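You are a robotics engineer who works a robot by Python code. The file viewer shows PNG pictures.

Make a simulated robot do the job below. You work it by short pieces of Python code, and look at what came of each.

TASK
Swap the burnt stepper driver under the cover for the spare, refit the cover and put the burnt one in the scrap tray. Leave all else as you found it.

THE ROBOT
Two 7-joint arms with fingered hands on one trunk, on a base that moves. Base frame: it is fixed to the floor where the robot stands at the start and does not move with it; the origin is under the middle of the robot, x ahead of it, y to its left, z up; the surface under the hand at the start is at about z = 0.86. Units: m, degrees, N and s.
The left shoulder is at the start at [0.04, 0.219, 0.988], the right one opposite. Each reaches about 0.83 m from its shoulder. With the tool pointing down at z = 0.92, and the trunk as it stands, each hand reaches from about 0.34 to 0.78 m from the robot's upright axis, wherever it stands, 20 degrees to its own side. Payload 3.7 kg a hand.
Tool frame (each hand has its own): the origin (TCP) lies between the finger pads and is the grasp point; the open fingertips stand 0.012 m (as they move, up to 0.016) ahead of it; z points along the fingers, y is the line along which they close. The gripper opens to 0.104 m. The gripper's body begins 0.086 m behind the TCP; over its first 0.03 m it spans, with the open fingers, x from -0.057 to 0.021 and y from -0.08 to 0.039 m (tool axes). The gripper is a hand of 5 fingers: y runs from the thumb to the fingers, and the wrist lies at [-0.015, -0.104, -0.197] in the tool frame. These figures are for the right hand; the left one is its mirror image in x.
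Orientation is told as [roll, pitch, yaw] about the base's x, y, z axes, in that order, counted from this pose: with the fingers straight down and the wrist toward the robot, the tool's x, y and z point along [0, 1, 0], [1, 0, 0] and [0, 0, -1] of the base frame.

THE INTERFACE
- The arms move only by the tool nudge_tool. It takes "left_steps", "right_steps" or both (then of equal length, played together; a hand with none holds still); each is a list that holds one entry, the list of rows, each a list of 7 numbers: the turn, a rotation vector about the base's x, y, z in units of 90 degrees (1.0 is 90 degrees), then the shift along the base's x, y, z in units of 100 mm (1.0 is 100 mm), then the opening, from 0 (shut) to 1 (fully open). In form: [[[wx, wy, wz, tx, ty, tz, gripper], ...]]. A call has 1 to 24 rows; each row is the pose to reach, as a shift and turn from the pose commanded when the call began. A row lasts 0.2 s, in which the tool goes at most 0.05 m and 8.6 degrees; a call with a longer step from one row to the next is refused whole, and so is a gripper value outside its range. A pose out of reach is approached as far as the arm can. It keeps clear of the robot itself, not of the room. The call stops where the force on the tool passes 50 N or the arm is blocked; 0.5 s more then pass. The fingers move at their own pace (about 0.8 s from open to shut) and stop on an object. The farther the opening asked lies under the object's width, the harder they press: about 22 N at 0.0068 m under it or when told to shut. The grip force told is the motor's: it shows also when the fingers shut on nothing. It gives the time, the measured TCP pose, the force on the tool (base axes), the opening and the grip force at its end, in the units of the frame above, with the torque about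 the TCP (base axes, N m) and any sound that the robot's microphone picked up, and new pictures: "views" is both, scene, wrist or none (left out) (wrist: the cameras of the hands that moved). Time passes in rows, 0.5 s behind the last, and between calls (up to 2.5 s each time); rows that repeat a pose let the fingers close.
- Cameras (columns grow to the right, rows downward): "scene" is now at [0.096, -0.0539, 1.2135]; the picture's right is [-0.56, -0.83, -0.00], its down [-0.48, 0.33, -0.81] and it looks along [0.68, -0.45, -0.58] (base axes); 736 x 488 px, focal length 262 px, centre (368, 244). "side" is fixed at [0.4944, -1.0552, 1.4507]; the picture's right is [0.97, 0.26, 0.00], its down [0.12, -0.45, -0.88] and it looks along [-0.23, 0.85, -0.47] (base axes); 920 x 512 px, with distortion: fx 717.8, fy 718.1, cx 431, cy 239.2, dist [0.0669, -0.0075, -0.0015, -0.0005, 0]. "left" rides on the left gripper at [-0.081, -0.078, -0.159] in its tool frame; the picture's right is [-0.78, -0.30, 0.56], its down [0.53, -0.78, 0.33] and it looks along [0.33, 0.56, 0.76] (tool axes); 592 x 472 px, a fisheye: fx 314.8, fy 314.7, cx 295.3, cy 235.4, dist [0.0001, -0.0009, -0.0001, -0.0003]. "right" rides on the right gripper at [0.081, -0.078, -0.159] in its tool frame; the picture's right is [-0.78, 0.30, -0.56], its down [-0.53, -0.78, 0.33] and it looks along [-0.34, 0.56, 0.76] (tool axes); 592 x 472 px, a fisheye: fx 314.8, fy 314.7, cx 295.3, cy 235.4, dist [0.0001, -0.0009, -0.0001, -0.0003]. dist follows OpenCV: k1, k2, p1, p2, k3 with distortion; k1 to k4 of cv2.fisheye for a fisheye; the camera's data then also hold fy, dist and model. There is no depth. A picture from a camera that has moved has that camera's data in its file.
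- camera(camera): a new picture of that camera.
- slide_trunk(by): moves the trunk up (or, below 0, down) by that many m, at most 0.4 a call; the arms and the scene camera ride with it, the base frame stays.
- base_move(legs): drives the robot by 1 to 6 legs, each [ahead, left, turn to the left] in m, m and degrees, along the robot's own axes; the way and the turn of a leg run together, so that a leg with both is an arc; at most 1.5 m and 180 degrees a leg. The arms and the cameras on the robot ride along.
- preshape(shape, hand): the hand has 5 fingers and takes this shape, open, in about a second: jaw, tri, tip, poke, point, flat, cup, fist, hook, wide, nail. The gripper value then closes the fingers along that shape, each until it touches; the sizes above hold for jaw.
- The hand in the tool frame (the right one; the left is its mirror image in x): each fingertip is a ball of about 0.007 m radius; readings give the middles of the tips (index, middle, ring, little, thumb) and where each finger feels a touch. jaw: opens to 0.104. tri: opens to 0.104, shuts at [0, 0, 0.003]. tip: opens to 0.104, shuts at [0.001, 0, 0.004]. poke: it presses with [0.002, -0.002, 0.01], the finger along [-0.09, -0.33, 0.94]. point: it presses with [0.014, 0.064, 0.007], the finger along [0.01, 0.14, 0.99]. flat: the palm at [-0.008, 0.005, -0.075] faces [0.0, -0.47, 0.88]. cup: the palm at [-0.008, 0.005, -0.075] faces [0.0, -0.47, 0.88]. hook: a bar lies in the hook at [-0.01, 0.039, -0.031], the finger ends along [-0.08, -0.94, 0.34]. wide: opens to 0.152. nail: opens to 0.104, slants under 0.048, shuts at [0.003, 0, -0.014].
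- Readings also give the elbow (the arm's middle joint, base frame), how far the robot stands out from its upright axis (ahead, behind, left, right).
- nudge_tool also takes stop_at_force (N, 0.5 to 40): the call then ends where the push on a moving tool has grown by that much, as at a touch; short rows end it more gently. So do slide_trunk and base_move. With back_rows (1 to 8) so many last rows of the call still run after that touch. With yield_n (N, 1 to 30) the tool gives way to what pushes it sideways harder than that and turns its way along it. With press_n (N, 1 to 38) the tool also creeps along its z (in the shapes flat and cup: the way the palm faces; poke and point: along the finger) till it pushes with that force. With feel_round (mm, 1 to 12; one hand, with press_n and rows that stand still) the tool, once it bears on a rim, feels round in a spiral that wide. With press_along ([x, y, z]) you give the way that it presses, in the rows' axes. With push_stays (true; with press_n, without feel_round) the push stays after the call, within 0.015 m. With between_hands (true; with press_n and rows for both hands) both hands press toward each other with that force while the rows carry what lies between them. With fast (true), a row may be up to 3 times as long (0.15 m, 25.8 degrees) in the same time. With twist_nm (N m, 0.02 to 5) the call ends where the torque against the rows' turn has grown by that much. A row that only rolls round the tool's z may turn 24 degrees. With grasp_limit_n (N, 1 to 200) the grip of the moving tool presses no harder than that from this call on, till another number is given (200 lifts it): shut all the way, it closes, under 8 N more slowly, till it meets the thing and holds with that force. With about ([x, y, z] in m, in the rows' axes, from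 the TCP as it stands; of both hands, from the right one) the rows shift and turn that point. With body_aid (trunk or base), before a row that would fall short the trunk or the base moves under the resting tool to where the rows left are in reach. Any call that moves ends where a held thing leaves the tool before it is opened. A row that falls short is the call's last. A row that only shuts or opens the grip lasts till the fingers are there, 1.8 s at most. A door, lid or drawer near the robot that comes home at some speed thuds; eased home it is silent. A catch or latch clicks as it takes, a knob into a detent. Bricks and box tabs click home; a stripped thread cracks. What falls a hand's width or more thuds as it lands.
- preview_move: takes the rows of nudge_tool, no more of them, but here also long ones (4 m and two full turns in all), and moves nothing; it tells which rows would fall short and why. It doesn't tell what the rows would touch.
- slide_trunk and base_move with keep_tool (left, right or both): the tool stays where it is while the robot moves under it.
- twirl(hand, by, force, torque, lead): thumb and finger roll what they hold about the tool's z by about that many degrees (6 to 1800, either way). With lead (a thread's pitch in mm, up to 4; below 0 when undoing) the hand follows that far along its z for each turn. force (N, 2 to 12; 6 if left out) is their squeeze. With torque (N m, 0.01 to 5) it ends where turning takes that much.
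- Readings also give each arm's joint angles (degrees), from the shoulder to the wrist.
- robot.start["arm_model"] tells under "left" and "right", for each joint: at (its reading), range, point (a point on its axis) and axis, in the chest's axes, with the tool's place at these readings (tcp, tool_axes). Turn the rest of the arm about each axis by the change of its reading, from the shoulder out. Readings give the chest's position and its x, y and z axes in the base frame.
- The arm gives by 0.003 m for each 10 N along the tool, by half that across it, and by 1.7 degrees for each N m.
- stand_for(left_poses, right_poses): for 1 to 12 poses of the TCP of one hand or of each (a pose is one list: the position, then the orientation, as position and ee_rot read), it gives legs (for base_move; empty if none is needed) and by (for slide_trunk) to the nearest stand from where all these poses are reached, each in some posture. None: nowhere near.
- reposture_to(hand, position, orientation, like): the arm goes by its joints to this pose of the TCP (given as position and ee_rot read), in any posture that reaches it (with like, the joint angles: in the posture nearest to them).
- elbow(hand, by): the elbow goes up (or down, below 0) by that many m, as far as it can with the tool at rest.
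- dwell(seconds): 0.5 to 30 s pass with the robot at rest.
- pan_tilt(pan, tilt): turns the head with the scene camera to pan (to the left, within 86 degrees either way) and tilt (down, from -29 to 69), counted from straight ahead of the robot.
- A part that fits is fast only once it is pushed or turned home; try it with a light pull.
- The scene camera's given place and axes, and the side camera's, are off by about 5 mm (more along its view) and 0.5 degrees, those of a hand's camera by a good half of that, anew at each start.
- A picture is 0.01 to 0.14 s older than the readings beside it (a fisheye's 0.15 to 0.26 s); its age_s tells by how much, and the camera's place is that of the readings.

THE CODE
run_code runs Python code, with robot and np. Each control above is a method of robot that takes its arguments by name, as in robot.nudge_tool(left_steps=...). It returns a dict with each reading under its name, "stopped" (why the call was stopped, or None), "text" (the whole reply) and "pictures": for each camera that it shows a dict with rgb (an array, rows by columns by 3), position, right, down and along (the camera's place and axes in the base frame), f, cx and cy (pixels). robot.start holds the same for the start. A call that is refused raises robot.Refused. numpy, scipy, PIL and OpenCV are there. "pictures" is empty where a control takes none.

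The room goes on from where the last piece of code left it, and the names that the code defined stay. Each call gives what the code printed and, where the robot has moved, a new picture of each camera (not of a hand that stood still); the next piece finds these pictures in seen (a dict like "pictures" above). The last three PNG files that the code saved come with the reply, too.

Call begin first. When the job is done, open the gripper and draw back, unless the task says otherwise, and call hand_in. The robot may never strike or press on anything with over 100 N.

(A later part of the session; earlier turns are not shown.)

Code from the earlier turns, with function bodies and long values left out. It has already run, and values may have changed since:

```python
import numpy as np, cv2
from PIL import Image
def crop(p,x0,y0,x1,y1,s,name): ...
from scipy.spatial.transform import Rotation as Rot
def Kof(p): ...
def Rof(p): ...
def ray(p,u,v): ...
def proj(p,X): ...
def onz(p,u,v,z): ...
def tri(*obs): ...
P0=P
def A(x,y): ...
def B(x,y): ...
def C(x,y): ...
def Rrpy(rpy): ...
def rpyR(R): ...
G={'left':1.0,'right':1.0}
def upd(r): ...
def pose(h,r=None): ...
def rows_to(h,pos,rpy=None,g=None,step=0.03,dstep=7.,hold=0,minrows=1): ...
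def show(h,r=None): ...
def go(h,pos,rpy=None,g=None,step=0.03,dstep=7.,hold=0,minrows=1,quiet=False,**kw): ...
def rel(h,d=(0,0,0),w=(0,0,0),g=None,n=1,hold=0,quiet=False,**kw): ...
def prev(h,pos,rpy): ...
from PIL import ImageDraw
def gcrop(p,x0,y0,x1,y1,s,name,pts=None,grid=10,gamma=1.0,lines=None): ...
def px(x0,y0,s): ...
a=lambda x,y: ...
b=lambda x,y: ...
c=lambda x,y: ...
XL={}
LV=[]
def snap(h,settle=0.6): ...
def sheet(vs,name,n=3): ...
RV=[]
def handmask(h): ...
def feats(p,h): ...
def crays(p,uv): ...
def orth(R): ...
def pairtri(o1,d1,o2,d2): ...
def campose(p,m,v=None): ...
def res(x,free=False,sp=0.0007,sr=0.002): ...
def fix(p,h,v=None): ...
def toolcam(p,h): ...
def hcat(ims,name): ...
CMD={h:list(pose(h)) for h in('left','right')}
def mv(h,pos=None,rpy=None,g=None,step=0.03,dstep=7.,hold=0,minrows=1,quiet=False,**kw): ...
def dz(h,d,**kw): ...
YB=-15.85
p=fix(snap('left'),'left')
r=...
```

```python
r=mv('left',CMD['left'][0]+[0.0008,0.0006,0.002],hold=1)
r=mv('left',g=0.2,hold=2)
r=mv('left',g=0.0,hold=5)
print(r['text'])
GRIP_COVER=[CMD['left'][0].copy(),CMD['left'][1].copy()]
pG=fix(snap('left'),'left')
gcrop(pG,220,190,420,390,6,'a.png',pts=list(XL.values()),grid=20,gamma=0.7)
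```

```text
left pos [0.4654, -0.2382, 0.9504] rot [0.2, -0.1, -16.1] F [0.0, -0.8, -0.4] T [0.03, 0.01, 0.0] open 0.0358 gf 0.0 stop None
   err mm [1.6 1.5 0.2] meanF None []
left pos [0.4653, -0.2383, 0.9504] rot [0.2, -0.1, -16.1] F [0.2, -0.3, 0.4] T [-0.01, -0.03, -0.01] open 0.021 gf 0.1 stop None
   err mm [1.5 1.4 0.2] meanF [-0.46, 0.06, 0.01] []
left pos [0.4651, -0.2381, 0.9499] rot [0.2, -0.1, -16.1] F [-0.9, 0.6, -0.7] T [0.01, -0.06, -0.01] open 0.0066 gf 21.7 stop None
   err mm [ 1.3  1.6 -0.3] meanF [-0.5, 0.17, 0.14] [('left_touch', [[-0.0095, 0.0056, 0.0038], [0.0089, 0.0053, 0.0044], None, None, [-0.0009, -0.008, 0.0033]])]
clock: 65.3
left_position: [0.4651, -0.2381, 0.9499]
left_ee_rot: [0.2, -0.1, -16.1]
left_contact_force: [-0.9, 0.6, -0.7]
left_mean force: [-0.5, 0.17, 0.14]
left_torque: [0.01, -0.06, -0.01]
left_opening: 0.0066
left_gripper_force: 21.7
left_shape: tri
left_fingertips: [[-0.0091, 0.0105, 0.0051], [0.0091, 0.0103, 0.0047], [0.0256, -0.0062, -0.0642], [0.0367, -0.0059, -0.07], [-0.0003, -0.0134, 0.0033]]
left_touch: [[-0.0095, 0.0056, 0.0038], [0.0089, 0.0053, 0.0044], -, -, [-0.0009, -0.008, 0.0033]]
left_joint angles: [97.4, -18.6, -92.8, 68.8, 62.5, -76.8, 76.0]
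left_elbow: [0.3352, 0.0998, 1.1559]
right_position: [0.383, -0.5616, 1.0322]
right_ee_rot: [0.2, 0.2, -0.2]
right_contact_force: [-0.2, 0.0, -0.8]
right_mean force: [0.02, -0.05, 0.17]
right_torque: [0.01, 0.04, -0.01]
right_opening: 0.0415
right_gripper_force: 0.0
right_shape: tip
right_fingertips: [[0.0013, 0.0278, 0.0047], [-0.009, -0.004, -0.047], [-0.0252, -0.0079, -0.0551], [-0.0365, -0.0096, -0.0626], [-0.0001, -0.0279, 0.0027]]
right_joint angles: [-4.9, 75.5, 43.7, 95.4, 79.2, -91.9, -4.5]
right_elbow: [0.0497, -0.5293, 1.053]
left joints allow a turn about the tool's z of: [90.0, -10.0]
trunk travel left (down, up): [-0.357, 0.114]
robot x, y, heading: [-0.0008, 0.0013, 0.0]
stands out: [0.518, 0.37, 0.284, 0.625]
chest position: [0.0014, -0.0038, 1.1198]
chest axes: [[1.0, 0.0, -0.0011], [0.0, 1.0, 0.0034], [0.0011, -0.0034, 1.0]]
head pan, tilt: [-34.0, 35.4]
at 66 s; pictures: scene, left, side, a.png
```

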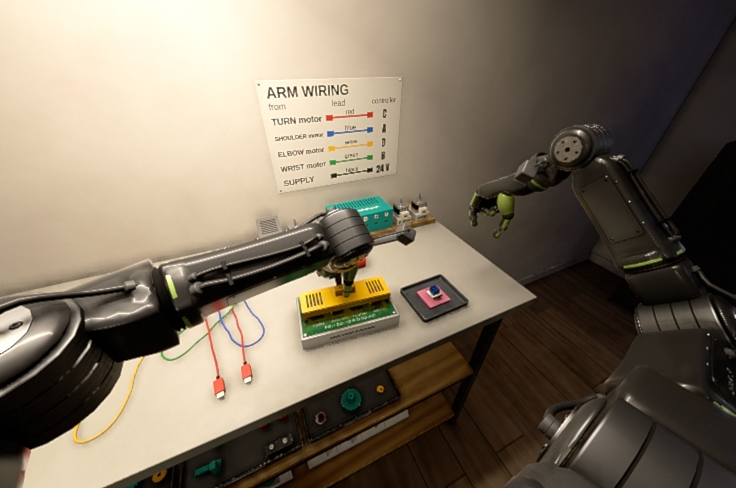

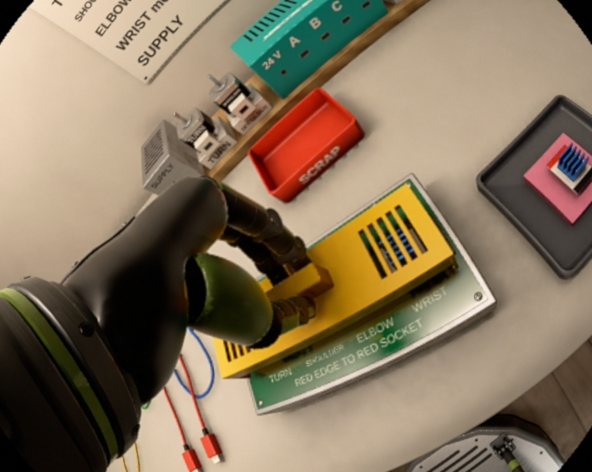

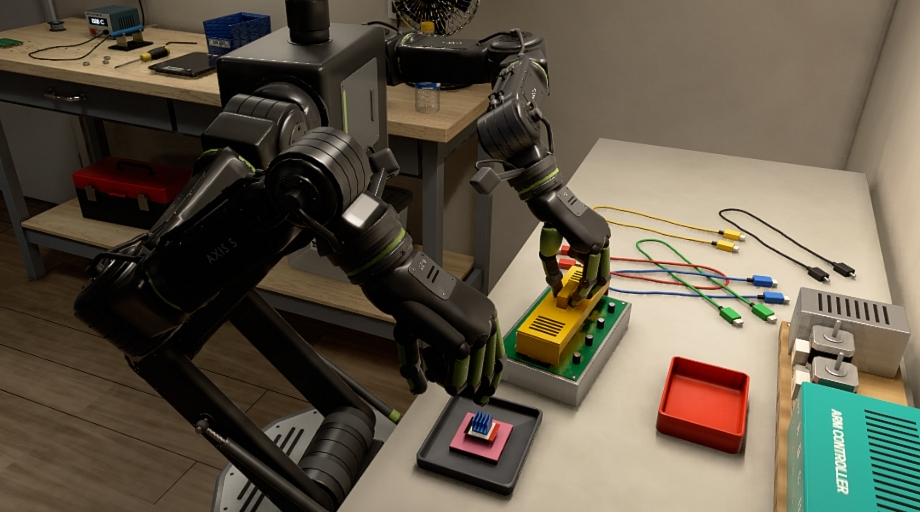

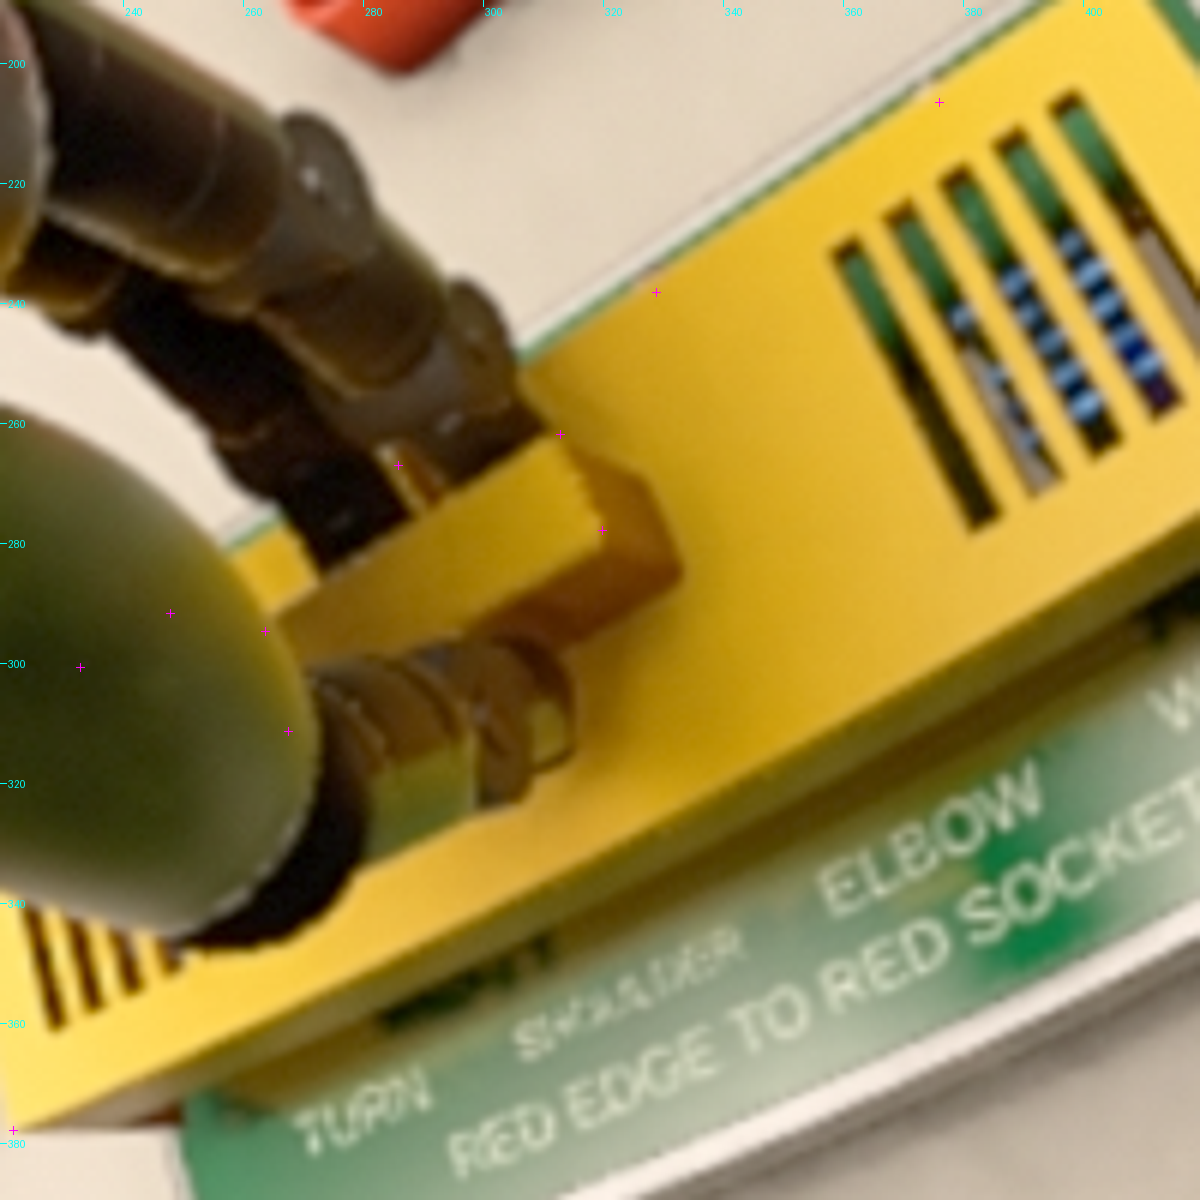

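```python
sideG=snap('side',0)
for k in range(6):
    r=dz('left',0.002,hold=2)
    if r['stopped'] or abs(r['left_contact_force'][2])>18: break
print(r['left_fingertips'])
p=fix(snap('left'),'left')
gcrop(snap('side',0),470,240,650,410,6,'a.png',grid=20,gamma=0.7)
```

```text
left pos [0.4655, -0.2379, 0.9501] rot [0.2, 0.0, -16.0] F [-1.1, 2.7, -3.3] T [0.0, 0.01, 0.06] open 0.006 gf 22.3 stop None
   err mm [ 1.7  1.8 -2.1] meanF [-1.31, 1.74, -2.36] [('left_touch', [[-0.0099, 0.0062, 0.0035], [0.0093, 0.0056, 0.0041], None, None, [-0.0001, -0.0088, 0.0028]])]
left pos [0.4658, -0.2379, 0.9552] rot [0.1, 0.0, -16.0] F [-0.5, 0.2, 0.3] T [-0.01, 0.05, 0.07] open 0.0056 gf 21.4 stop None
   err mm [2.  1.8 1. ] meanF [-0.97, 0.51, -0.87] [('left_touch', [[-0.0102, 0.0063, 0.0037], [0.0092, 0.0055, 0.0039], None, None, [0.0001, -0.0089, 0.0029]])]
left pos [0.4659, -0.2395, 0.9544] rot [0.2, 0.1, -16.1] F [0.0, -0.5, 0.1] T [0.01, 0.01, -0.05] open 0.0057 gf 22.9 stop None
   err mm [ 2.1  0.2 -1.8] meanF [-0.02, -0.09, -0.65] [('left_touch', [[-0.0103, 0.005, 0.0039], [0.0094, 0.0065, 0.0038], None, None, [0.0004, -0.0077, 0.0026]])]
left pos [0.4653, -0.2387, 0.9577] rot [0.2, 0.1, -16.1] F [-0.4, -0.2, 1.2] T [0.01, 0.01, 0.0] open 0.0056 gf 22.2 stop None
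   err mm [ 1.5  1.  -0.5] meanF [-0.13, 0.26, -0.39] [('left_touch', [[-0.0099, 0.0052, 0.004], [0.0082, 0.0057, 0.0044], None, None, [0.0003, -0.0076, 0.0028]])]
left pos [0.4638, -0.2381, 0.9593] rot [0.2, 0.1, -16.1] F [-1.0, 0.0, 0.2] T [-0.01, 0.03, 0.0] open 0.0061 gf 22.2 stop None
   err mm [-0.   1.6 -0.9] meanF [-0.03, -0.2, -0.56] [('left_touch', [[-0.0096, 0.006, 0.0042], [0.0093, 0.0057, 0.0036], None, None, [0.0002, -0.0081, 0.003]])]
left pos [0.4647, -0.2382, 0.9618] rot [0.2, 0.1, -16.1] F [0.3, 0.1, -1.6] T [0.0, -0.01, 0.01] open 0.0061 gf 22.0 stop None
   err mm [ 0.9  1.5 -0.4] meanF [0.48, -0.13, -0.79] [('left_touch', [[-0.0081, 0.0067, 0.0038], [0.0091, 0.0063, 0.0044], None, None, [0.0004, -0.0083, 0.0026]])]
[[-0.0096, 0.0105, 0.0048], [0.0091, 0.0103, 0.0047], [0.0254, -0.0041, -0.0645], [0.0367, -0.0059, -0.07], [-0.0003, -0.0134, 0.0033]]
at 71 s; pictures: scene, left, side, a.png
```

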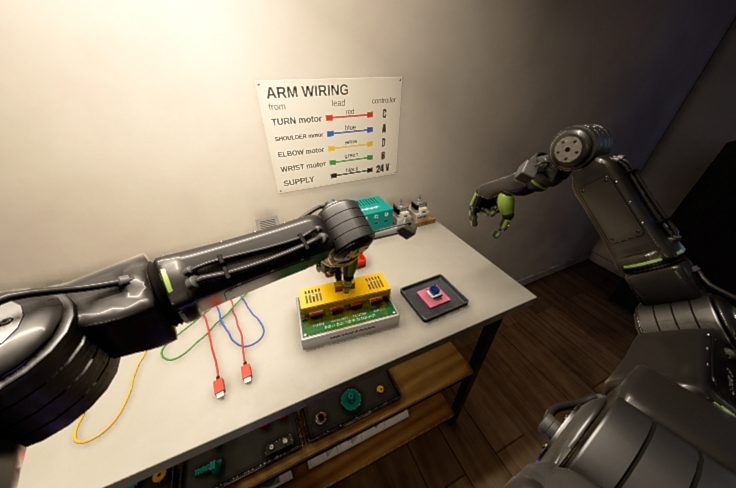

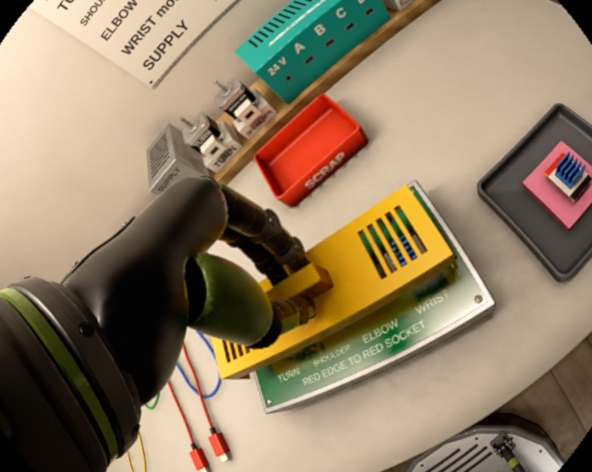

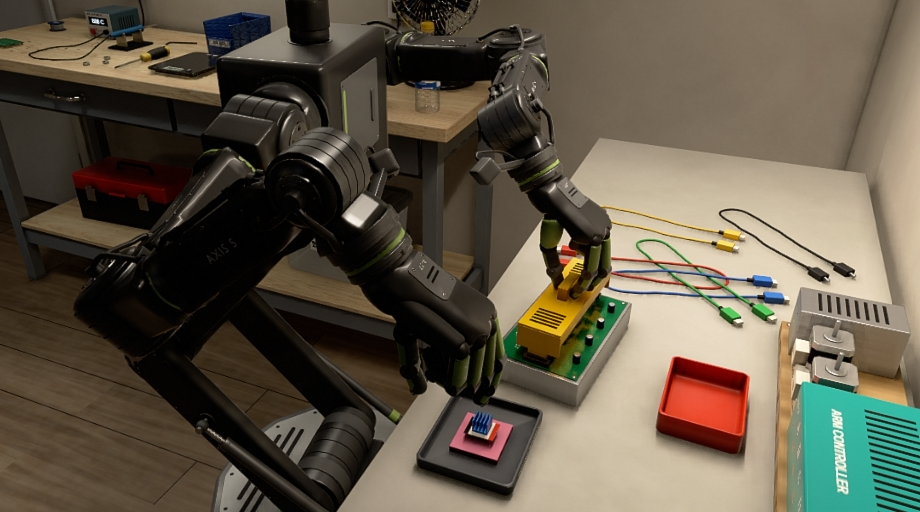

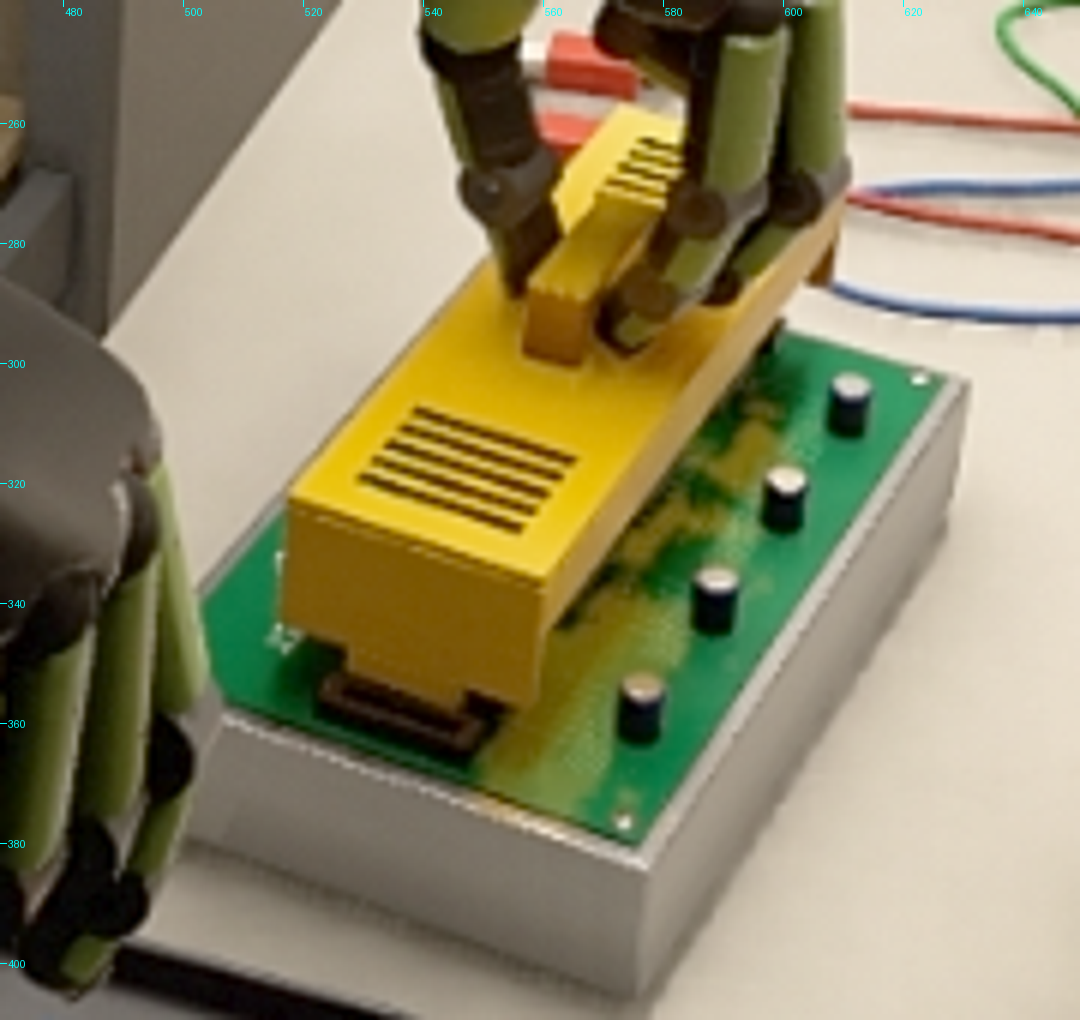

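```python
r=dz('left',0.07,step=0.012,hold=1)
r=mv('left',[0.50,0.02,1.04],step=0.02,hold=1)
r=mv('right',[0.44,-0.33,0.99],[0,0,-16],hold=2)
pR1=fix(snap('right'),'right')
gcrop(pR1,10,140,280,400,5,'a.png',grid=20,gamma=0.8)
gcrop(snap('side',0),470,260,650,410,6,'b.png',grid=20,gamma=0.7)
```

```text
left pos [0.4635, -0.2397, 1.0322] rot [0.2, 0.1, -16.1] F [-0.4, 0.0, -0.7] T [-0.03, 0.02, 0.02] open 0.0061 gf 21.8 stop None
   err mm [-0.3  0.   0. ] meanF None [('left_touch', [[-0.0084, 0.0061, 0.0042], [0.0092, 0.0059, 0.0039], None, None, [0.0, -0.0082, 0.0033]])]
left pos [0.5003, 0.0201, 1.0397] rot [0.2, 0.1, -16.1] F [0.1, 0.6, -1.0] T [0.0, -0.02, 0.01] open 0.0061 gf 22.1 stop None
   err mm [ 0.3  0.1 -0.3] meanF None [('left_touch', [[-0.0089, 0.0064, 0.0039], [0.0091, 0.0062, 0.0042], None, None, [0.0005, -0.0076, 0.003]])]
right pos [0.4421, -0.3325, 0.9913] rot [0.4, 0.3, -16.0] F [0.1, -0.2, -0.3] T [0.03, 0.02, -0.06] open 0.0415 gf 0.1 stop None
   err mm [ 2.1 -2.5  1.3] meanF [0.03, 0.14, -0.23] []
at 79 s; pictures: scene, right, left, side, a.png, b.png
```

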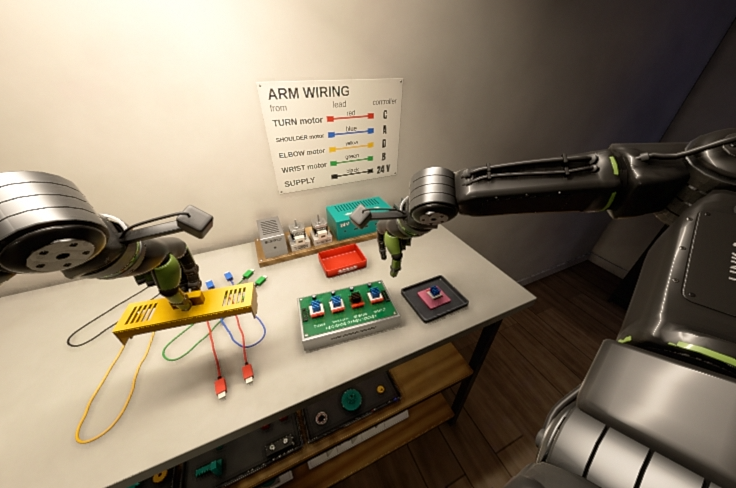

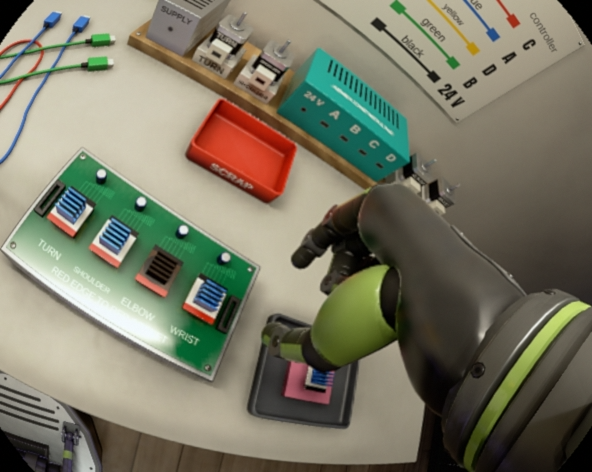

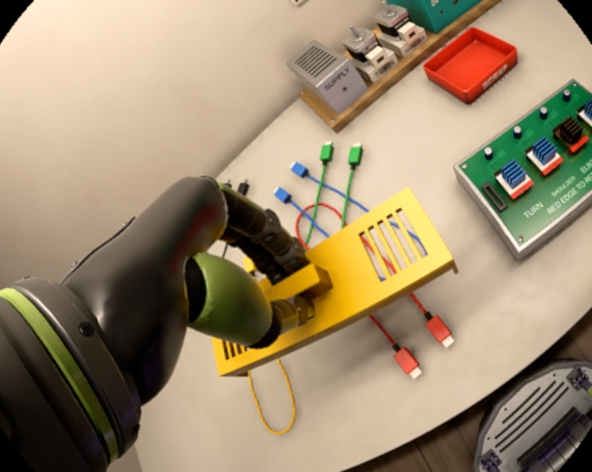

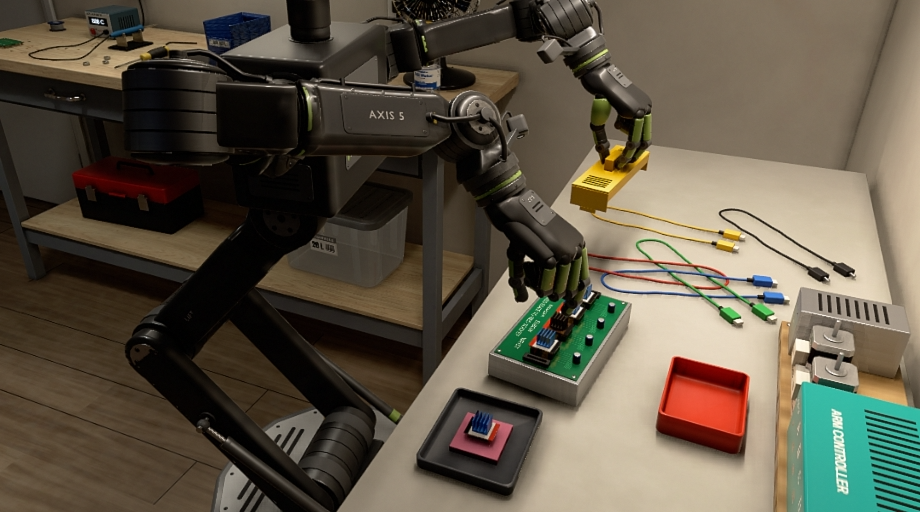

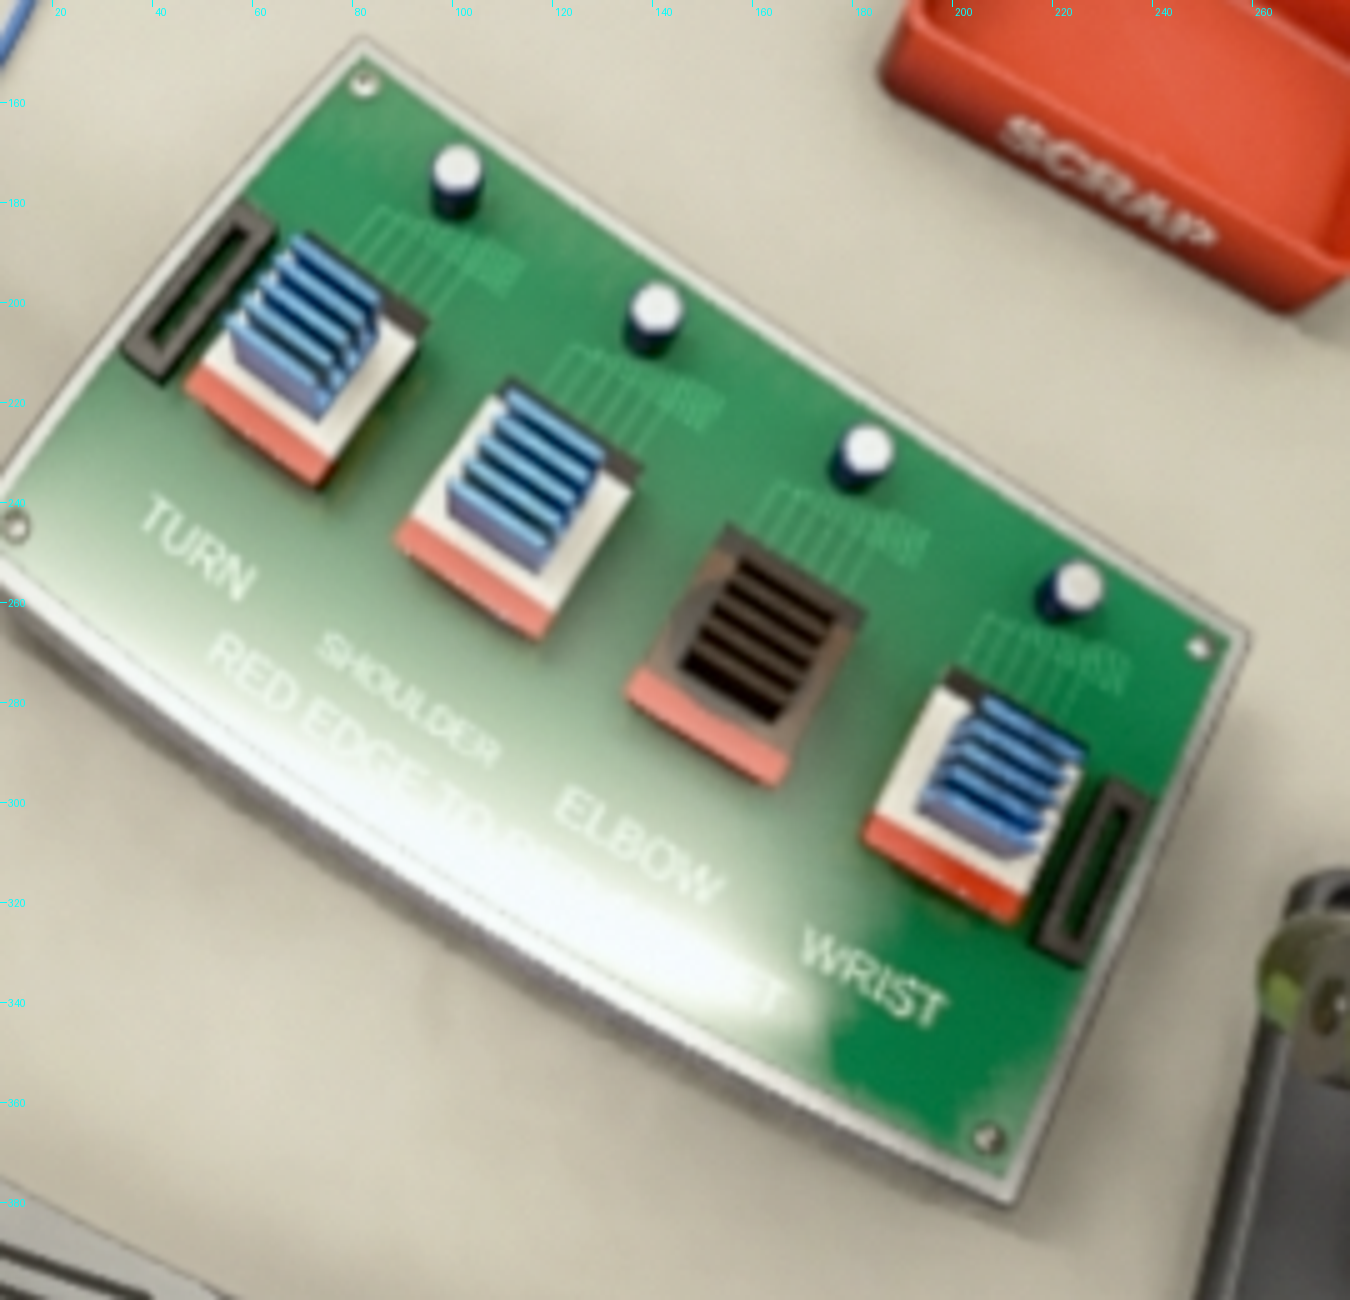

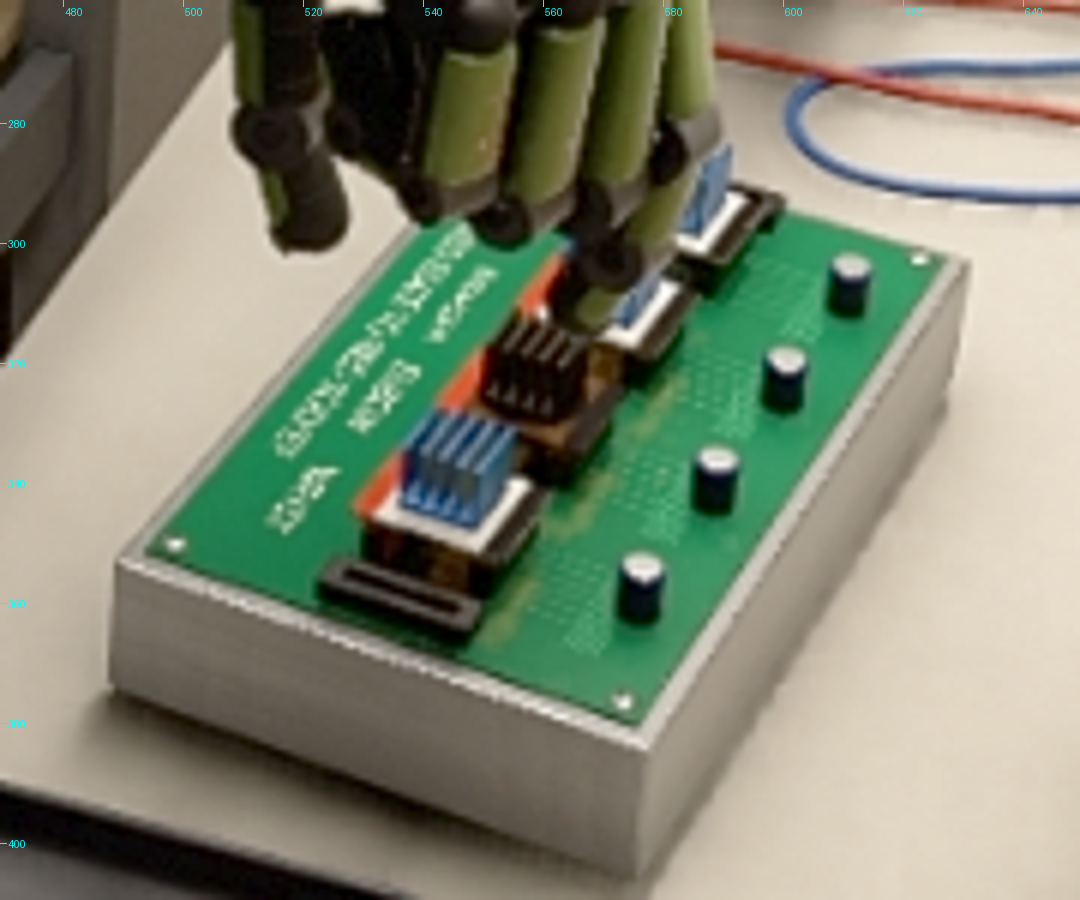

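```python
def ortho(p,c,z,wx,wy,res,yaw=0.,gamma=1.):
    # picture of the plane z: up = +x (turned by yaw), right = -y
    nx=int(wy/res); ny=int(wx/res)
    a=np.radians(yaw); ex=np.array([np.cos(a),np.sin(a),0]); ey=np.array([-np.sin(a),np.cos(a),0])
    jj,ii=np.meshgrid(np.arange(nx),np.arange(ny))
    X=np.array([c[0],c[1],z])+(-(ii-ny/2)*res)[...,None]*ex+(-(jj-nx/2)*res)[...,None]*ey
    uv=proj(p,X.reshape(-1,3)).reshape(ny,nx,2).astype(np.float32)
    rgb=p['rgb'] if gamma==1 else (255*(p['rgb']/255.)**gamma).astype(np.uint8)
    return Image.fromarray(cv2.remap(rgb,uv[...,0],uv[...,1],cv2.INTER_CUBIC))
im=ortho(P0['side'],(0.6,0.0),0.86,0.7,1.3,0.001)
d=ImageDraw.Draw(im)
for x in np.arange(0.3,0.95,0.1):
    Y=350-(x-0.6)*1000; d.line([0,Y,1300,Y],fill=(0,200,255)); d.text((2,Y),'%.1f'%x,fill=(255,0,0))
for y in np.arange(-0.6,0.65,0.1):
    X=650-y*1000; d.line([X,0,X,700],fill=(0,200,255)); d.text((X+2,2),'%.1f'%y,fill=(255,0,0))
im.save('a.png')
```

```text
at 79 s; pictures: a.png
```

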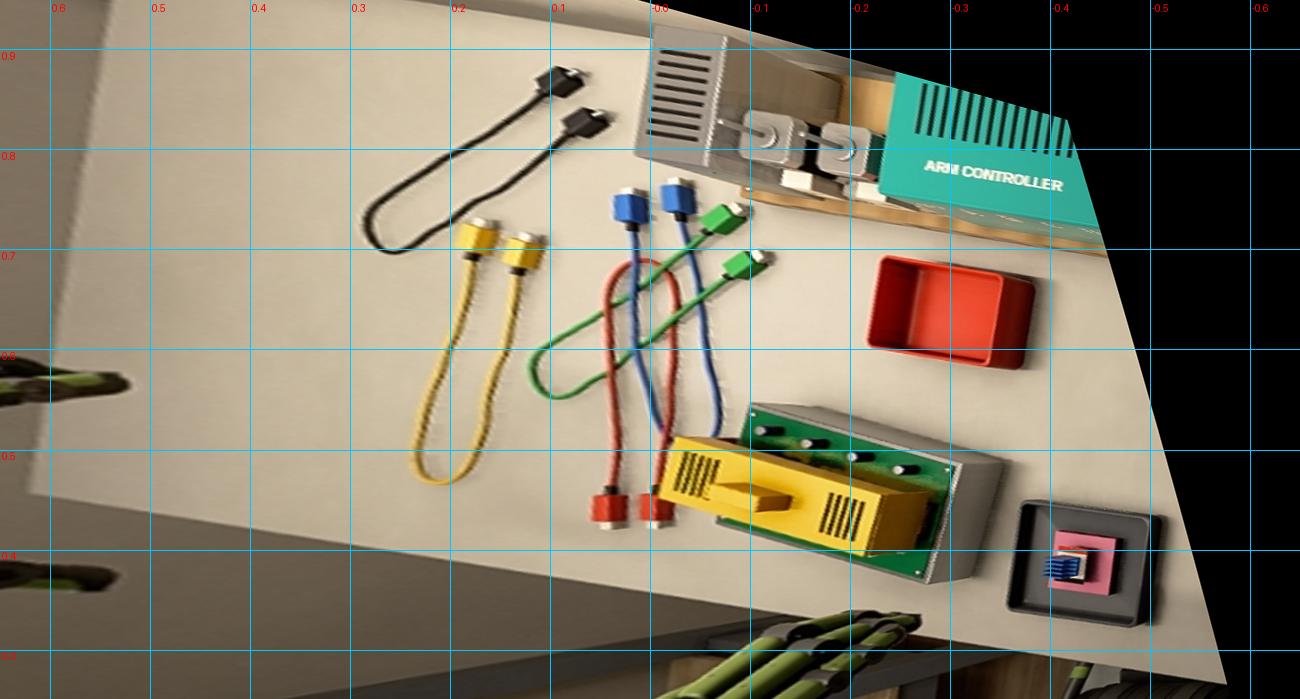

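```python
print(robot.preview_move(left_steps=[rows_to('left',[0.54,0.41,0.915],None,step=0.05)])['text'].split('\n')[0])
r=mv('left',[0.54,0.41,1.02],step=0.025,hold=1)
r=mv('left',[0.54,0.41,0.935],step=0.015,hold=2)
```

```text
every row is in reach
left pos [0.5418, 0.4092, 1.0197] rot [0.1, 0.1, -16.1] F [-0.4, 0.2, -0.5] T [-0.02, 0.02, -0.01] open 0.0063 gf 22.2 stop None
   err mm [ 1.8 -0.8 -0.3] meanF None [('left_touch', [[-0.0089, 0.0059, 0.0038], [0.0088, 0.0051, 0.0043], None, None, [0.0003, -0.0082, 0.0024]])]
left pos [0.5409, 0.4108, 0.9334] rot [0.1, 0.1, -16.1] F [0.3, -0.2, -0.6] T [0.04, 0.03, 0.01] open 0.0063 gf 21.9 stop None
   err mm [ 0.9  0.8 -1.6] meanF [0.09, -0.73, -1.03] [('left_touch', [[-0.0088, 0.0059, 0.0037], [0.0082, 0.0062, 0.0036], None, None, [0.0004, -0.0088, 0.0033]])]
at 85 s; pictures: scene, left, side
```

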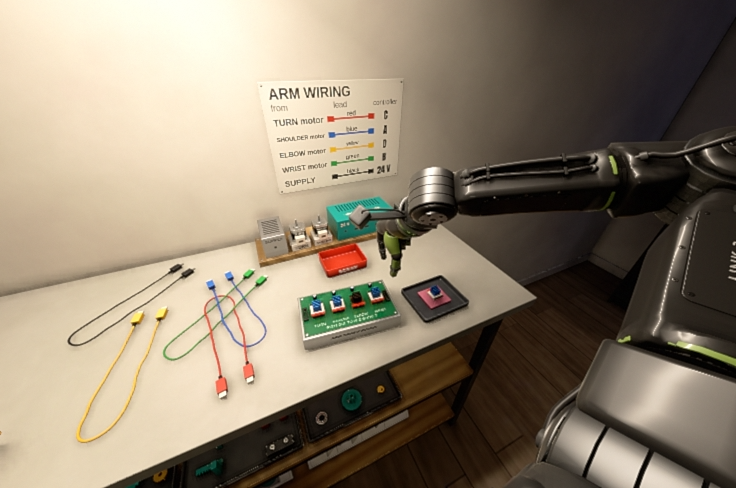

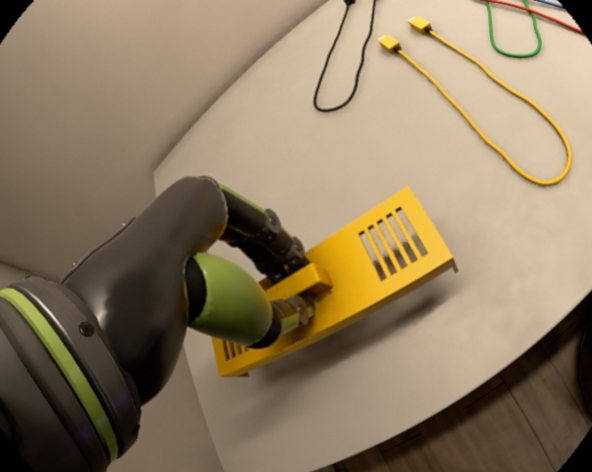

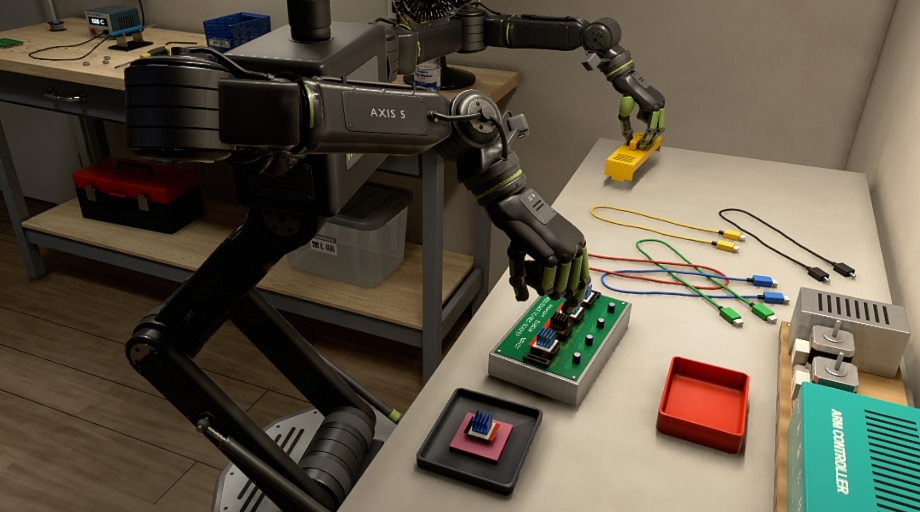

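```python
r=mv('left',[0.54,0.41,0.922],step=0.005)
for k in range(12):
    r=dz('left',-0.001,hold=2,quiet=True); f=r['left_mean force']; print(CMD['left'][0][2].round(4),r['left_position'],f)
    if f[2]>1.0: break
PARK=[CMD['left'][0].copy(),CMD['left'][1].copy()]
pPark=fix(snap('left'),'left')
if f[2]>1.0:
    mv('left',g=0.15,hold=3); mv('left',g=0.33,hold=3)
    pPark2=fix(snap('left'),'left')
    dz('left',0.07,step=0.012,hold=1)
    hcat([gcrop(pPark,200,170,470,390,3,None),gcrop(pPark2,200,170,470,390,3,None)],'a.png')
```

```text
left pos [0.54, 0.4107, 0.9219] rot [0.1, 0.1, -16.1] F [0.1, 0.7, -0.3] T [0.01, -0.01, 0.01] open 0.0063 gf 21.8 stop None
   err mm [ 0.   0.7 -0.1] meanF None [('left_touch', [[-0.0089, 0.0058, 0.0045], [0.009, 0.0067, 0.0042], None, None, [-0.0001, -0.0084, 0.0027]])]
0.921 [0.541, 0.4098, 0.9208] [-0.14, -0.3, -0.78]
0.92 [0.5421, 0.41, 0.9195] [-0.06, -0.19, -0.42]
0.919 [0.5417, 0.4105, 0.919] [-0.22, 0.25, -0.59]
0.918 [0.5416, 0.4105, 0.9189] [0.22, 0.11, -0.16]
0.917 [0.5401, 0.4096, 0.9154] [0.17, -0.18, -0.81]
0.916 [0.5408, 0.4104, 0.917] [-0.5, -0.43, -0.58]
0.915 [0.5417, 0.409, 0.9142] [0.26, 0.06, -0.42]
0.914 [0.5407, 0.4106, 0.9134] [0.35, 0.22, -0.56]
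0.913 [0.5406, 0.4107, 0.9129] [0.05, -0.13, -0.93]
0.912 [0.5401, 0.4097, 0.9113] [-0.48, -0.21, -0.62]
0.911 [0.5397, 0.4097, 0.9108] [-0.37, 0.05, 1.94]
left pos [0.5408, 0.41, 0.9107] rot [0.1, 0.1, -16.1] F [0.0, 0.2, 1.7] T [0.03, 0.0, -0.03] open 0.0174 gf 0.0 stop None
   err mm [ 0.8  0.  -0.3] meanF [0.05, 0.14, 1.48] [('left_touch', [[-0.0061, 0.0157, 0.0114], None, None, None, [-0.0033, -0.0211, 0.0123]])]
left pos [0.5407, 0.4101, 0.9106] rot [0.1, 0.1, -16.1] F [-0.1, -0.4, 0.4] T [-0.01, 0.03, -0.03] open 0.0333 gf 0.1 stop None
   err mm [ 0.7  0.1 -0.4] meanF [-0.07, 0.04, 0.57] []
left pos [0.5417, 0.4098, 0.9808] rot [0.1, 0.1, -16.1] F [-0.2, 0.2, -0.2] T [-0.03, -0.02, -0.01] open 0.0329 gf 0.0 stop None
   err mm [ 1.7 -0.2 -0.2] meanF None []
at 100 s; pictures: scene, left, side, a.png
```

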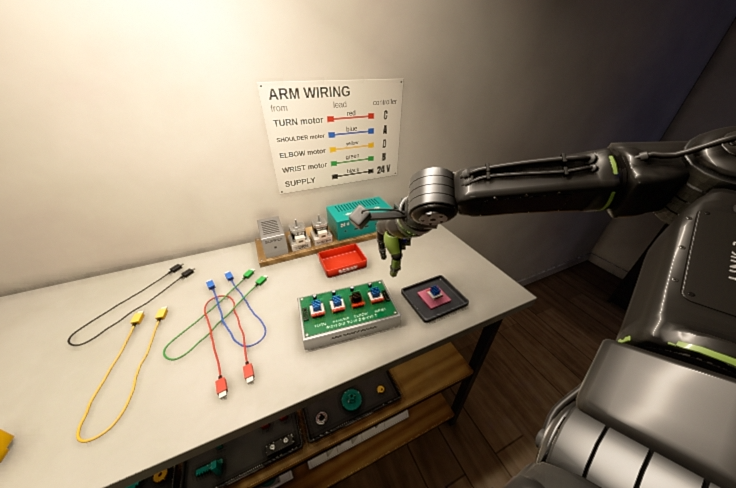

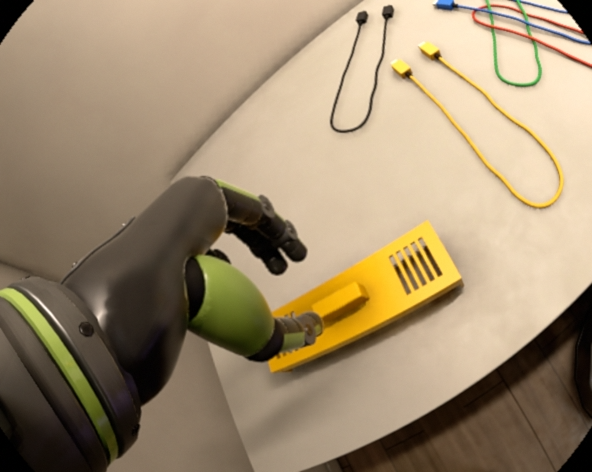

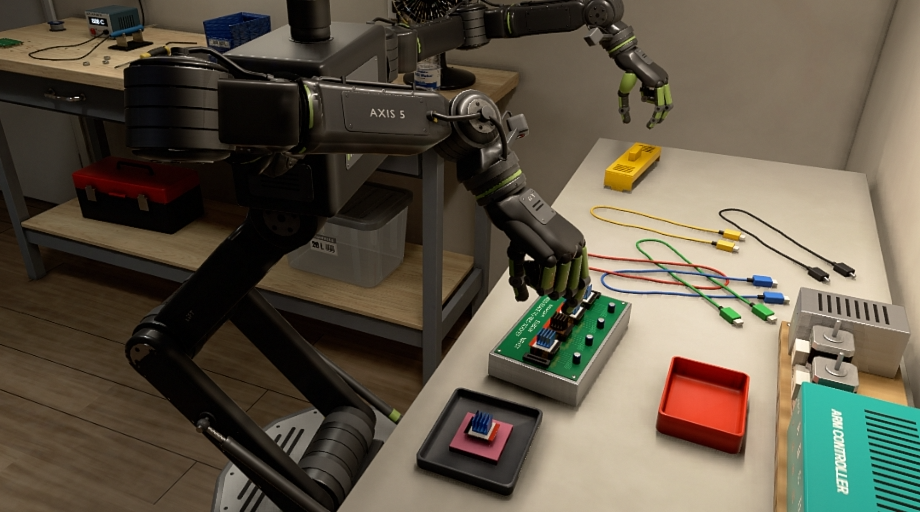

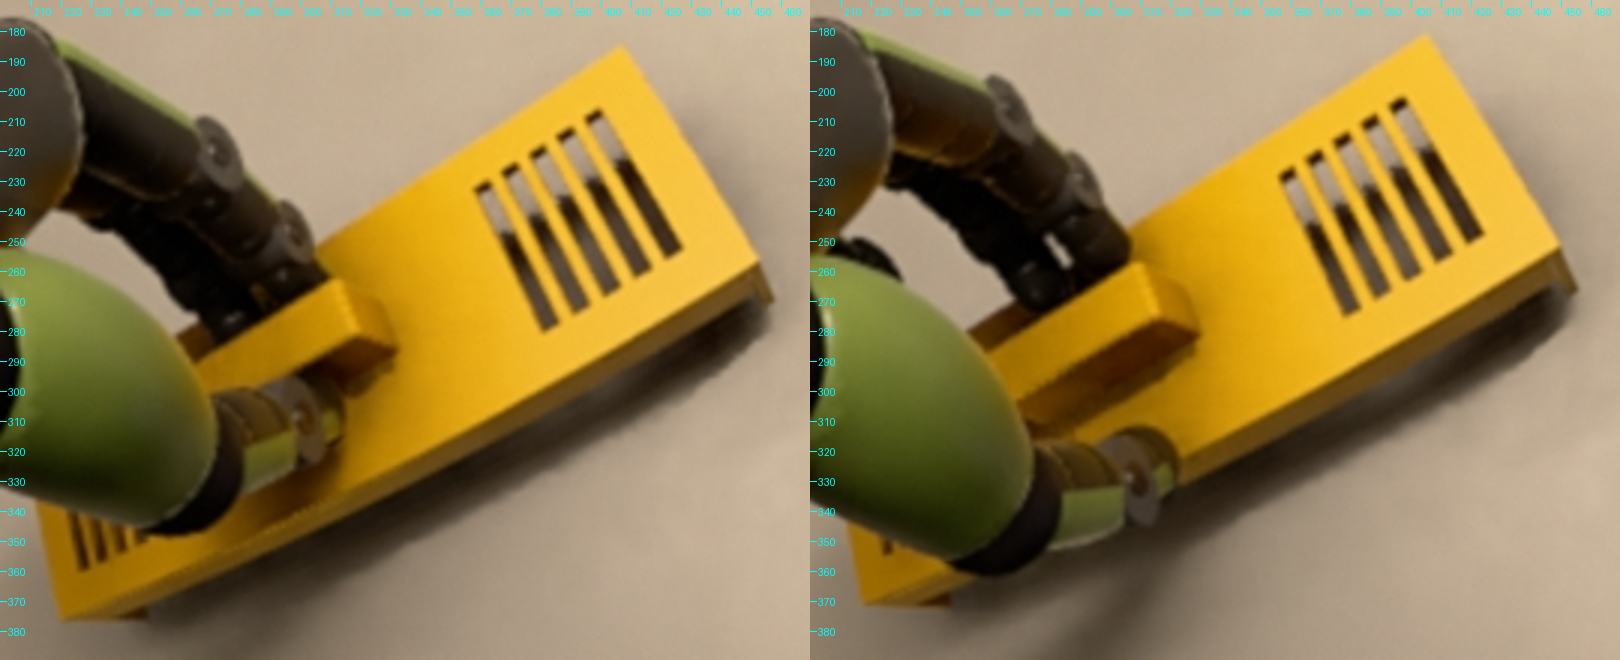

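```python
mv('left',[0.50,0.25,1.05])
BV=[]
poses=[([0.458,-0.30,0.975],[0,0,-16]),([0.47,-0.29,0.975],[0,0,35]),([0.46,-0.29,0.975],[0,0,80]),([0.47,-0.29,0.975],[0,-30,0]),([0.43,-0.33,0.97],[0,0,-50]),([0.40,-0.47,0.95],[0,0,-16]),([0.43,-0.46,0.95],[0,0,40]),([0.42,-0.42,0.95],[0,0,100])]
for ps,rp in poses:
    t=robot.preview_move(right_steps=[rows_to('right',ps,rp,step=0.05,dstep=10)])['text'].split('\n')[0]
    if 'every row' not in t: print('skip',ps,rp,t); continue
    r=mv('right',ps,rp,hold=2); print(r['right_joint angles'],r['right_elbow'])
    if r['stopped']: break
    BV.append(fix(snap('right'),'right'))
sheet(BV,'a.png')
```

```text
left pos [0.5019, 0.2487, 1.0493] rot [0.1, 0.1, -16.1] F [0.3, -0.9, -0.1] T [-0.04, -0.07, 0.04] open 0.0329 gf 0.1 stop None
   err mm [ 1.9 -1.3 -0.7] meanF None []
right pos [0.4604, -0.302, 0.9783] rot [0.1, 0.1, -16.0] F [0.1, 0.0, -0.2] T [0.02, -0.03, -0.03] open 0.0415 gf 0.1 stop None
   err mm [ 2.4 -2.   3.3] meanF [0.11, 0.22, 0.11] []
[-32.2, 123.1, 30.8, 123.3, 71.7, -58.5, 80.8] [0.1529, -0.4781, 1.2695]
right pos [0.4714, -0.292, 0.9771] rot [0.2, 0.0, 35.0] F [0.3, -0.9, 0.8] T [-0.01, -0.02, -0.02] open 0.0415 gf 0.0 stop None
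   err mm [ 1.4 -2.   2.1] meanF [-0.1, -0.06, -0.26] []
[-38.2, 114.0, 37.2, 109.2, 108.8, -43.9, -3.3] [0.1413, -0.5058, 1.2147]
right pos [0.4605, -0.292, 0.976] rot [0.1, 0.2, 79.9] F [-0.1, 0.0, 0.4] T [0.0, 0.0, -0.04] open 0.0415 gf 0.0 stop None
   err mm [ 0.5 -2.   1. ] meanF [-0.57, -0.09, 0.5] []
[-55.1, 118.0, 52.5, 91.0, 139.0, -66.0, -66.0] [0.1795, -0.4926, 1.1996]
right pos [0.4723, -0.2923, 0.9768] rot [0.3, -29.7, -0.4] F [-0.1, 0.0, 0.2] T [-0.02, 0.03, 0.0] open 0.0415 gf 0.1 stop None
   err mm [ 2.3 -2.3  1.8] meanF [-0.07, -0.13, 0.17] []
[-47.0, 99.9, 39.0, 137.6, 19.2, -53.5, 86.5] [0.0987, -0.5287, 1.1478]
right pos [0.4333, -0.3331, 0.9734] rot [0.0, -0.1, -50.3] F [0.1, -0.1, 0.0] T [0.03, -0.04, 0.01] open 0.0415 gf 0.1 stop None
   err mm [ 3.3 -3.1  3.4] meanF [0.42, -0.42, -0.37] []
[-46.1, 120.1, 48.5, 124.5, 70.5, -88.7, 109.9] [0.1699, -0.4866, 1.2326]
right pos [0.402, -0.4718, 0.9526] rot [0.1, 0.0, -16.1] F [0.4, 0.6, 0.4] T [-0.02, 0.01, -0.01] open 0.0415 gf 0.1 stop None
   err mm [ 2.  -1.8  2.6] meanF [-0.06, 0.18, 0.11] []
[-35.2, 78.8, 48.3, 117.6, 66.2, -74.9, 35.9] [0.0252, -0.5317, 1.0746]
right pos [0.4331, -0.462, 0.9525] rot [0.3, 0.4, 39.5] F [0.6, 0.2, 0.0] T [0.0, 0.0, 0.01] open 0.0415 gf 0.0 stop None
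   err mm [ 3.1 -2.   2.5] meanF [0.21, 0.06, -0.34] []
[-33.7, 92.9, 36.8, 91.5, 115.8, -64.0, -41.1] [0.0694, -0.5369, 1.134]
right pos [0.4221, -0.4209, 0.951] rot [0.3, -0.1, 99.9] F [1.1, 0.6, -0.3] T [-0.02, 0.0, -0.01] open 0.0415 gf 0.0 stop None
   err mm [ 2.1 -0.9  1. ] meanF [0.16, -0.11, 0.05] []
[-52.8, 114.7, 40.8, 73.3, 144.8, -88.7, -103.3] [0.1658, -0.5012, 1.1912]
at 126 s; pictures: scene, right, left, side, a.png
```

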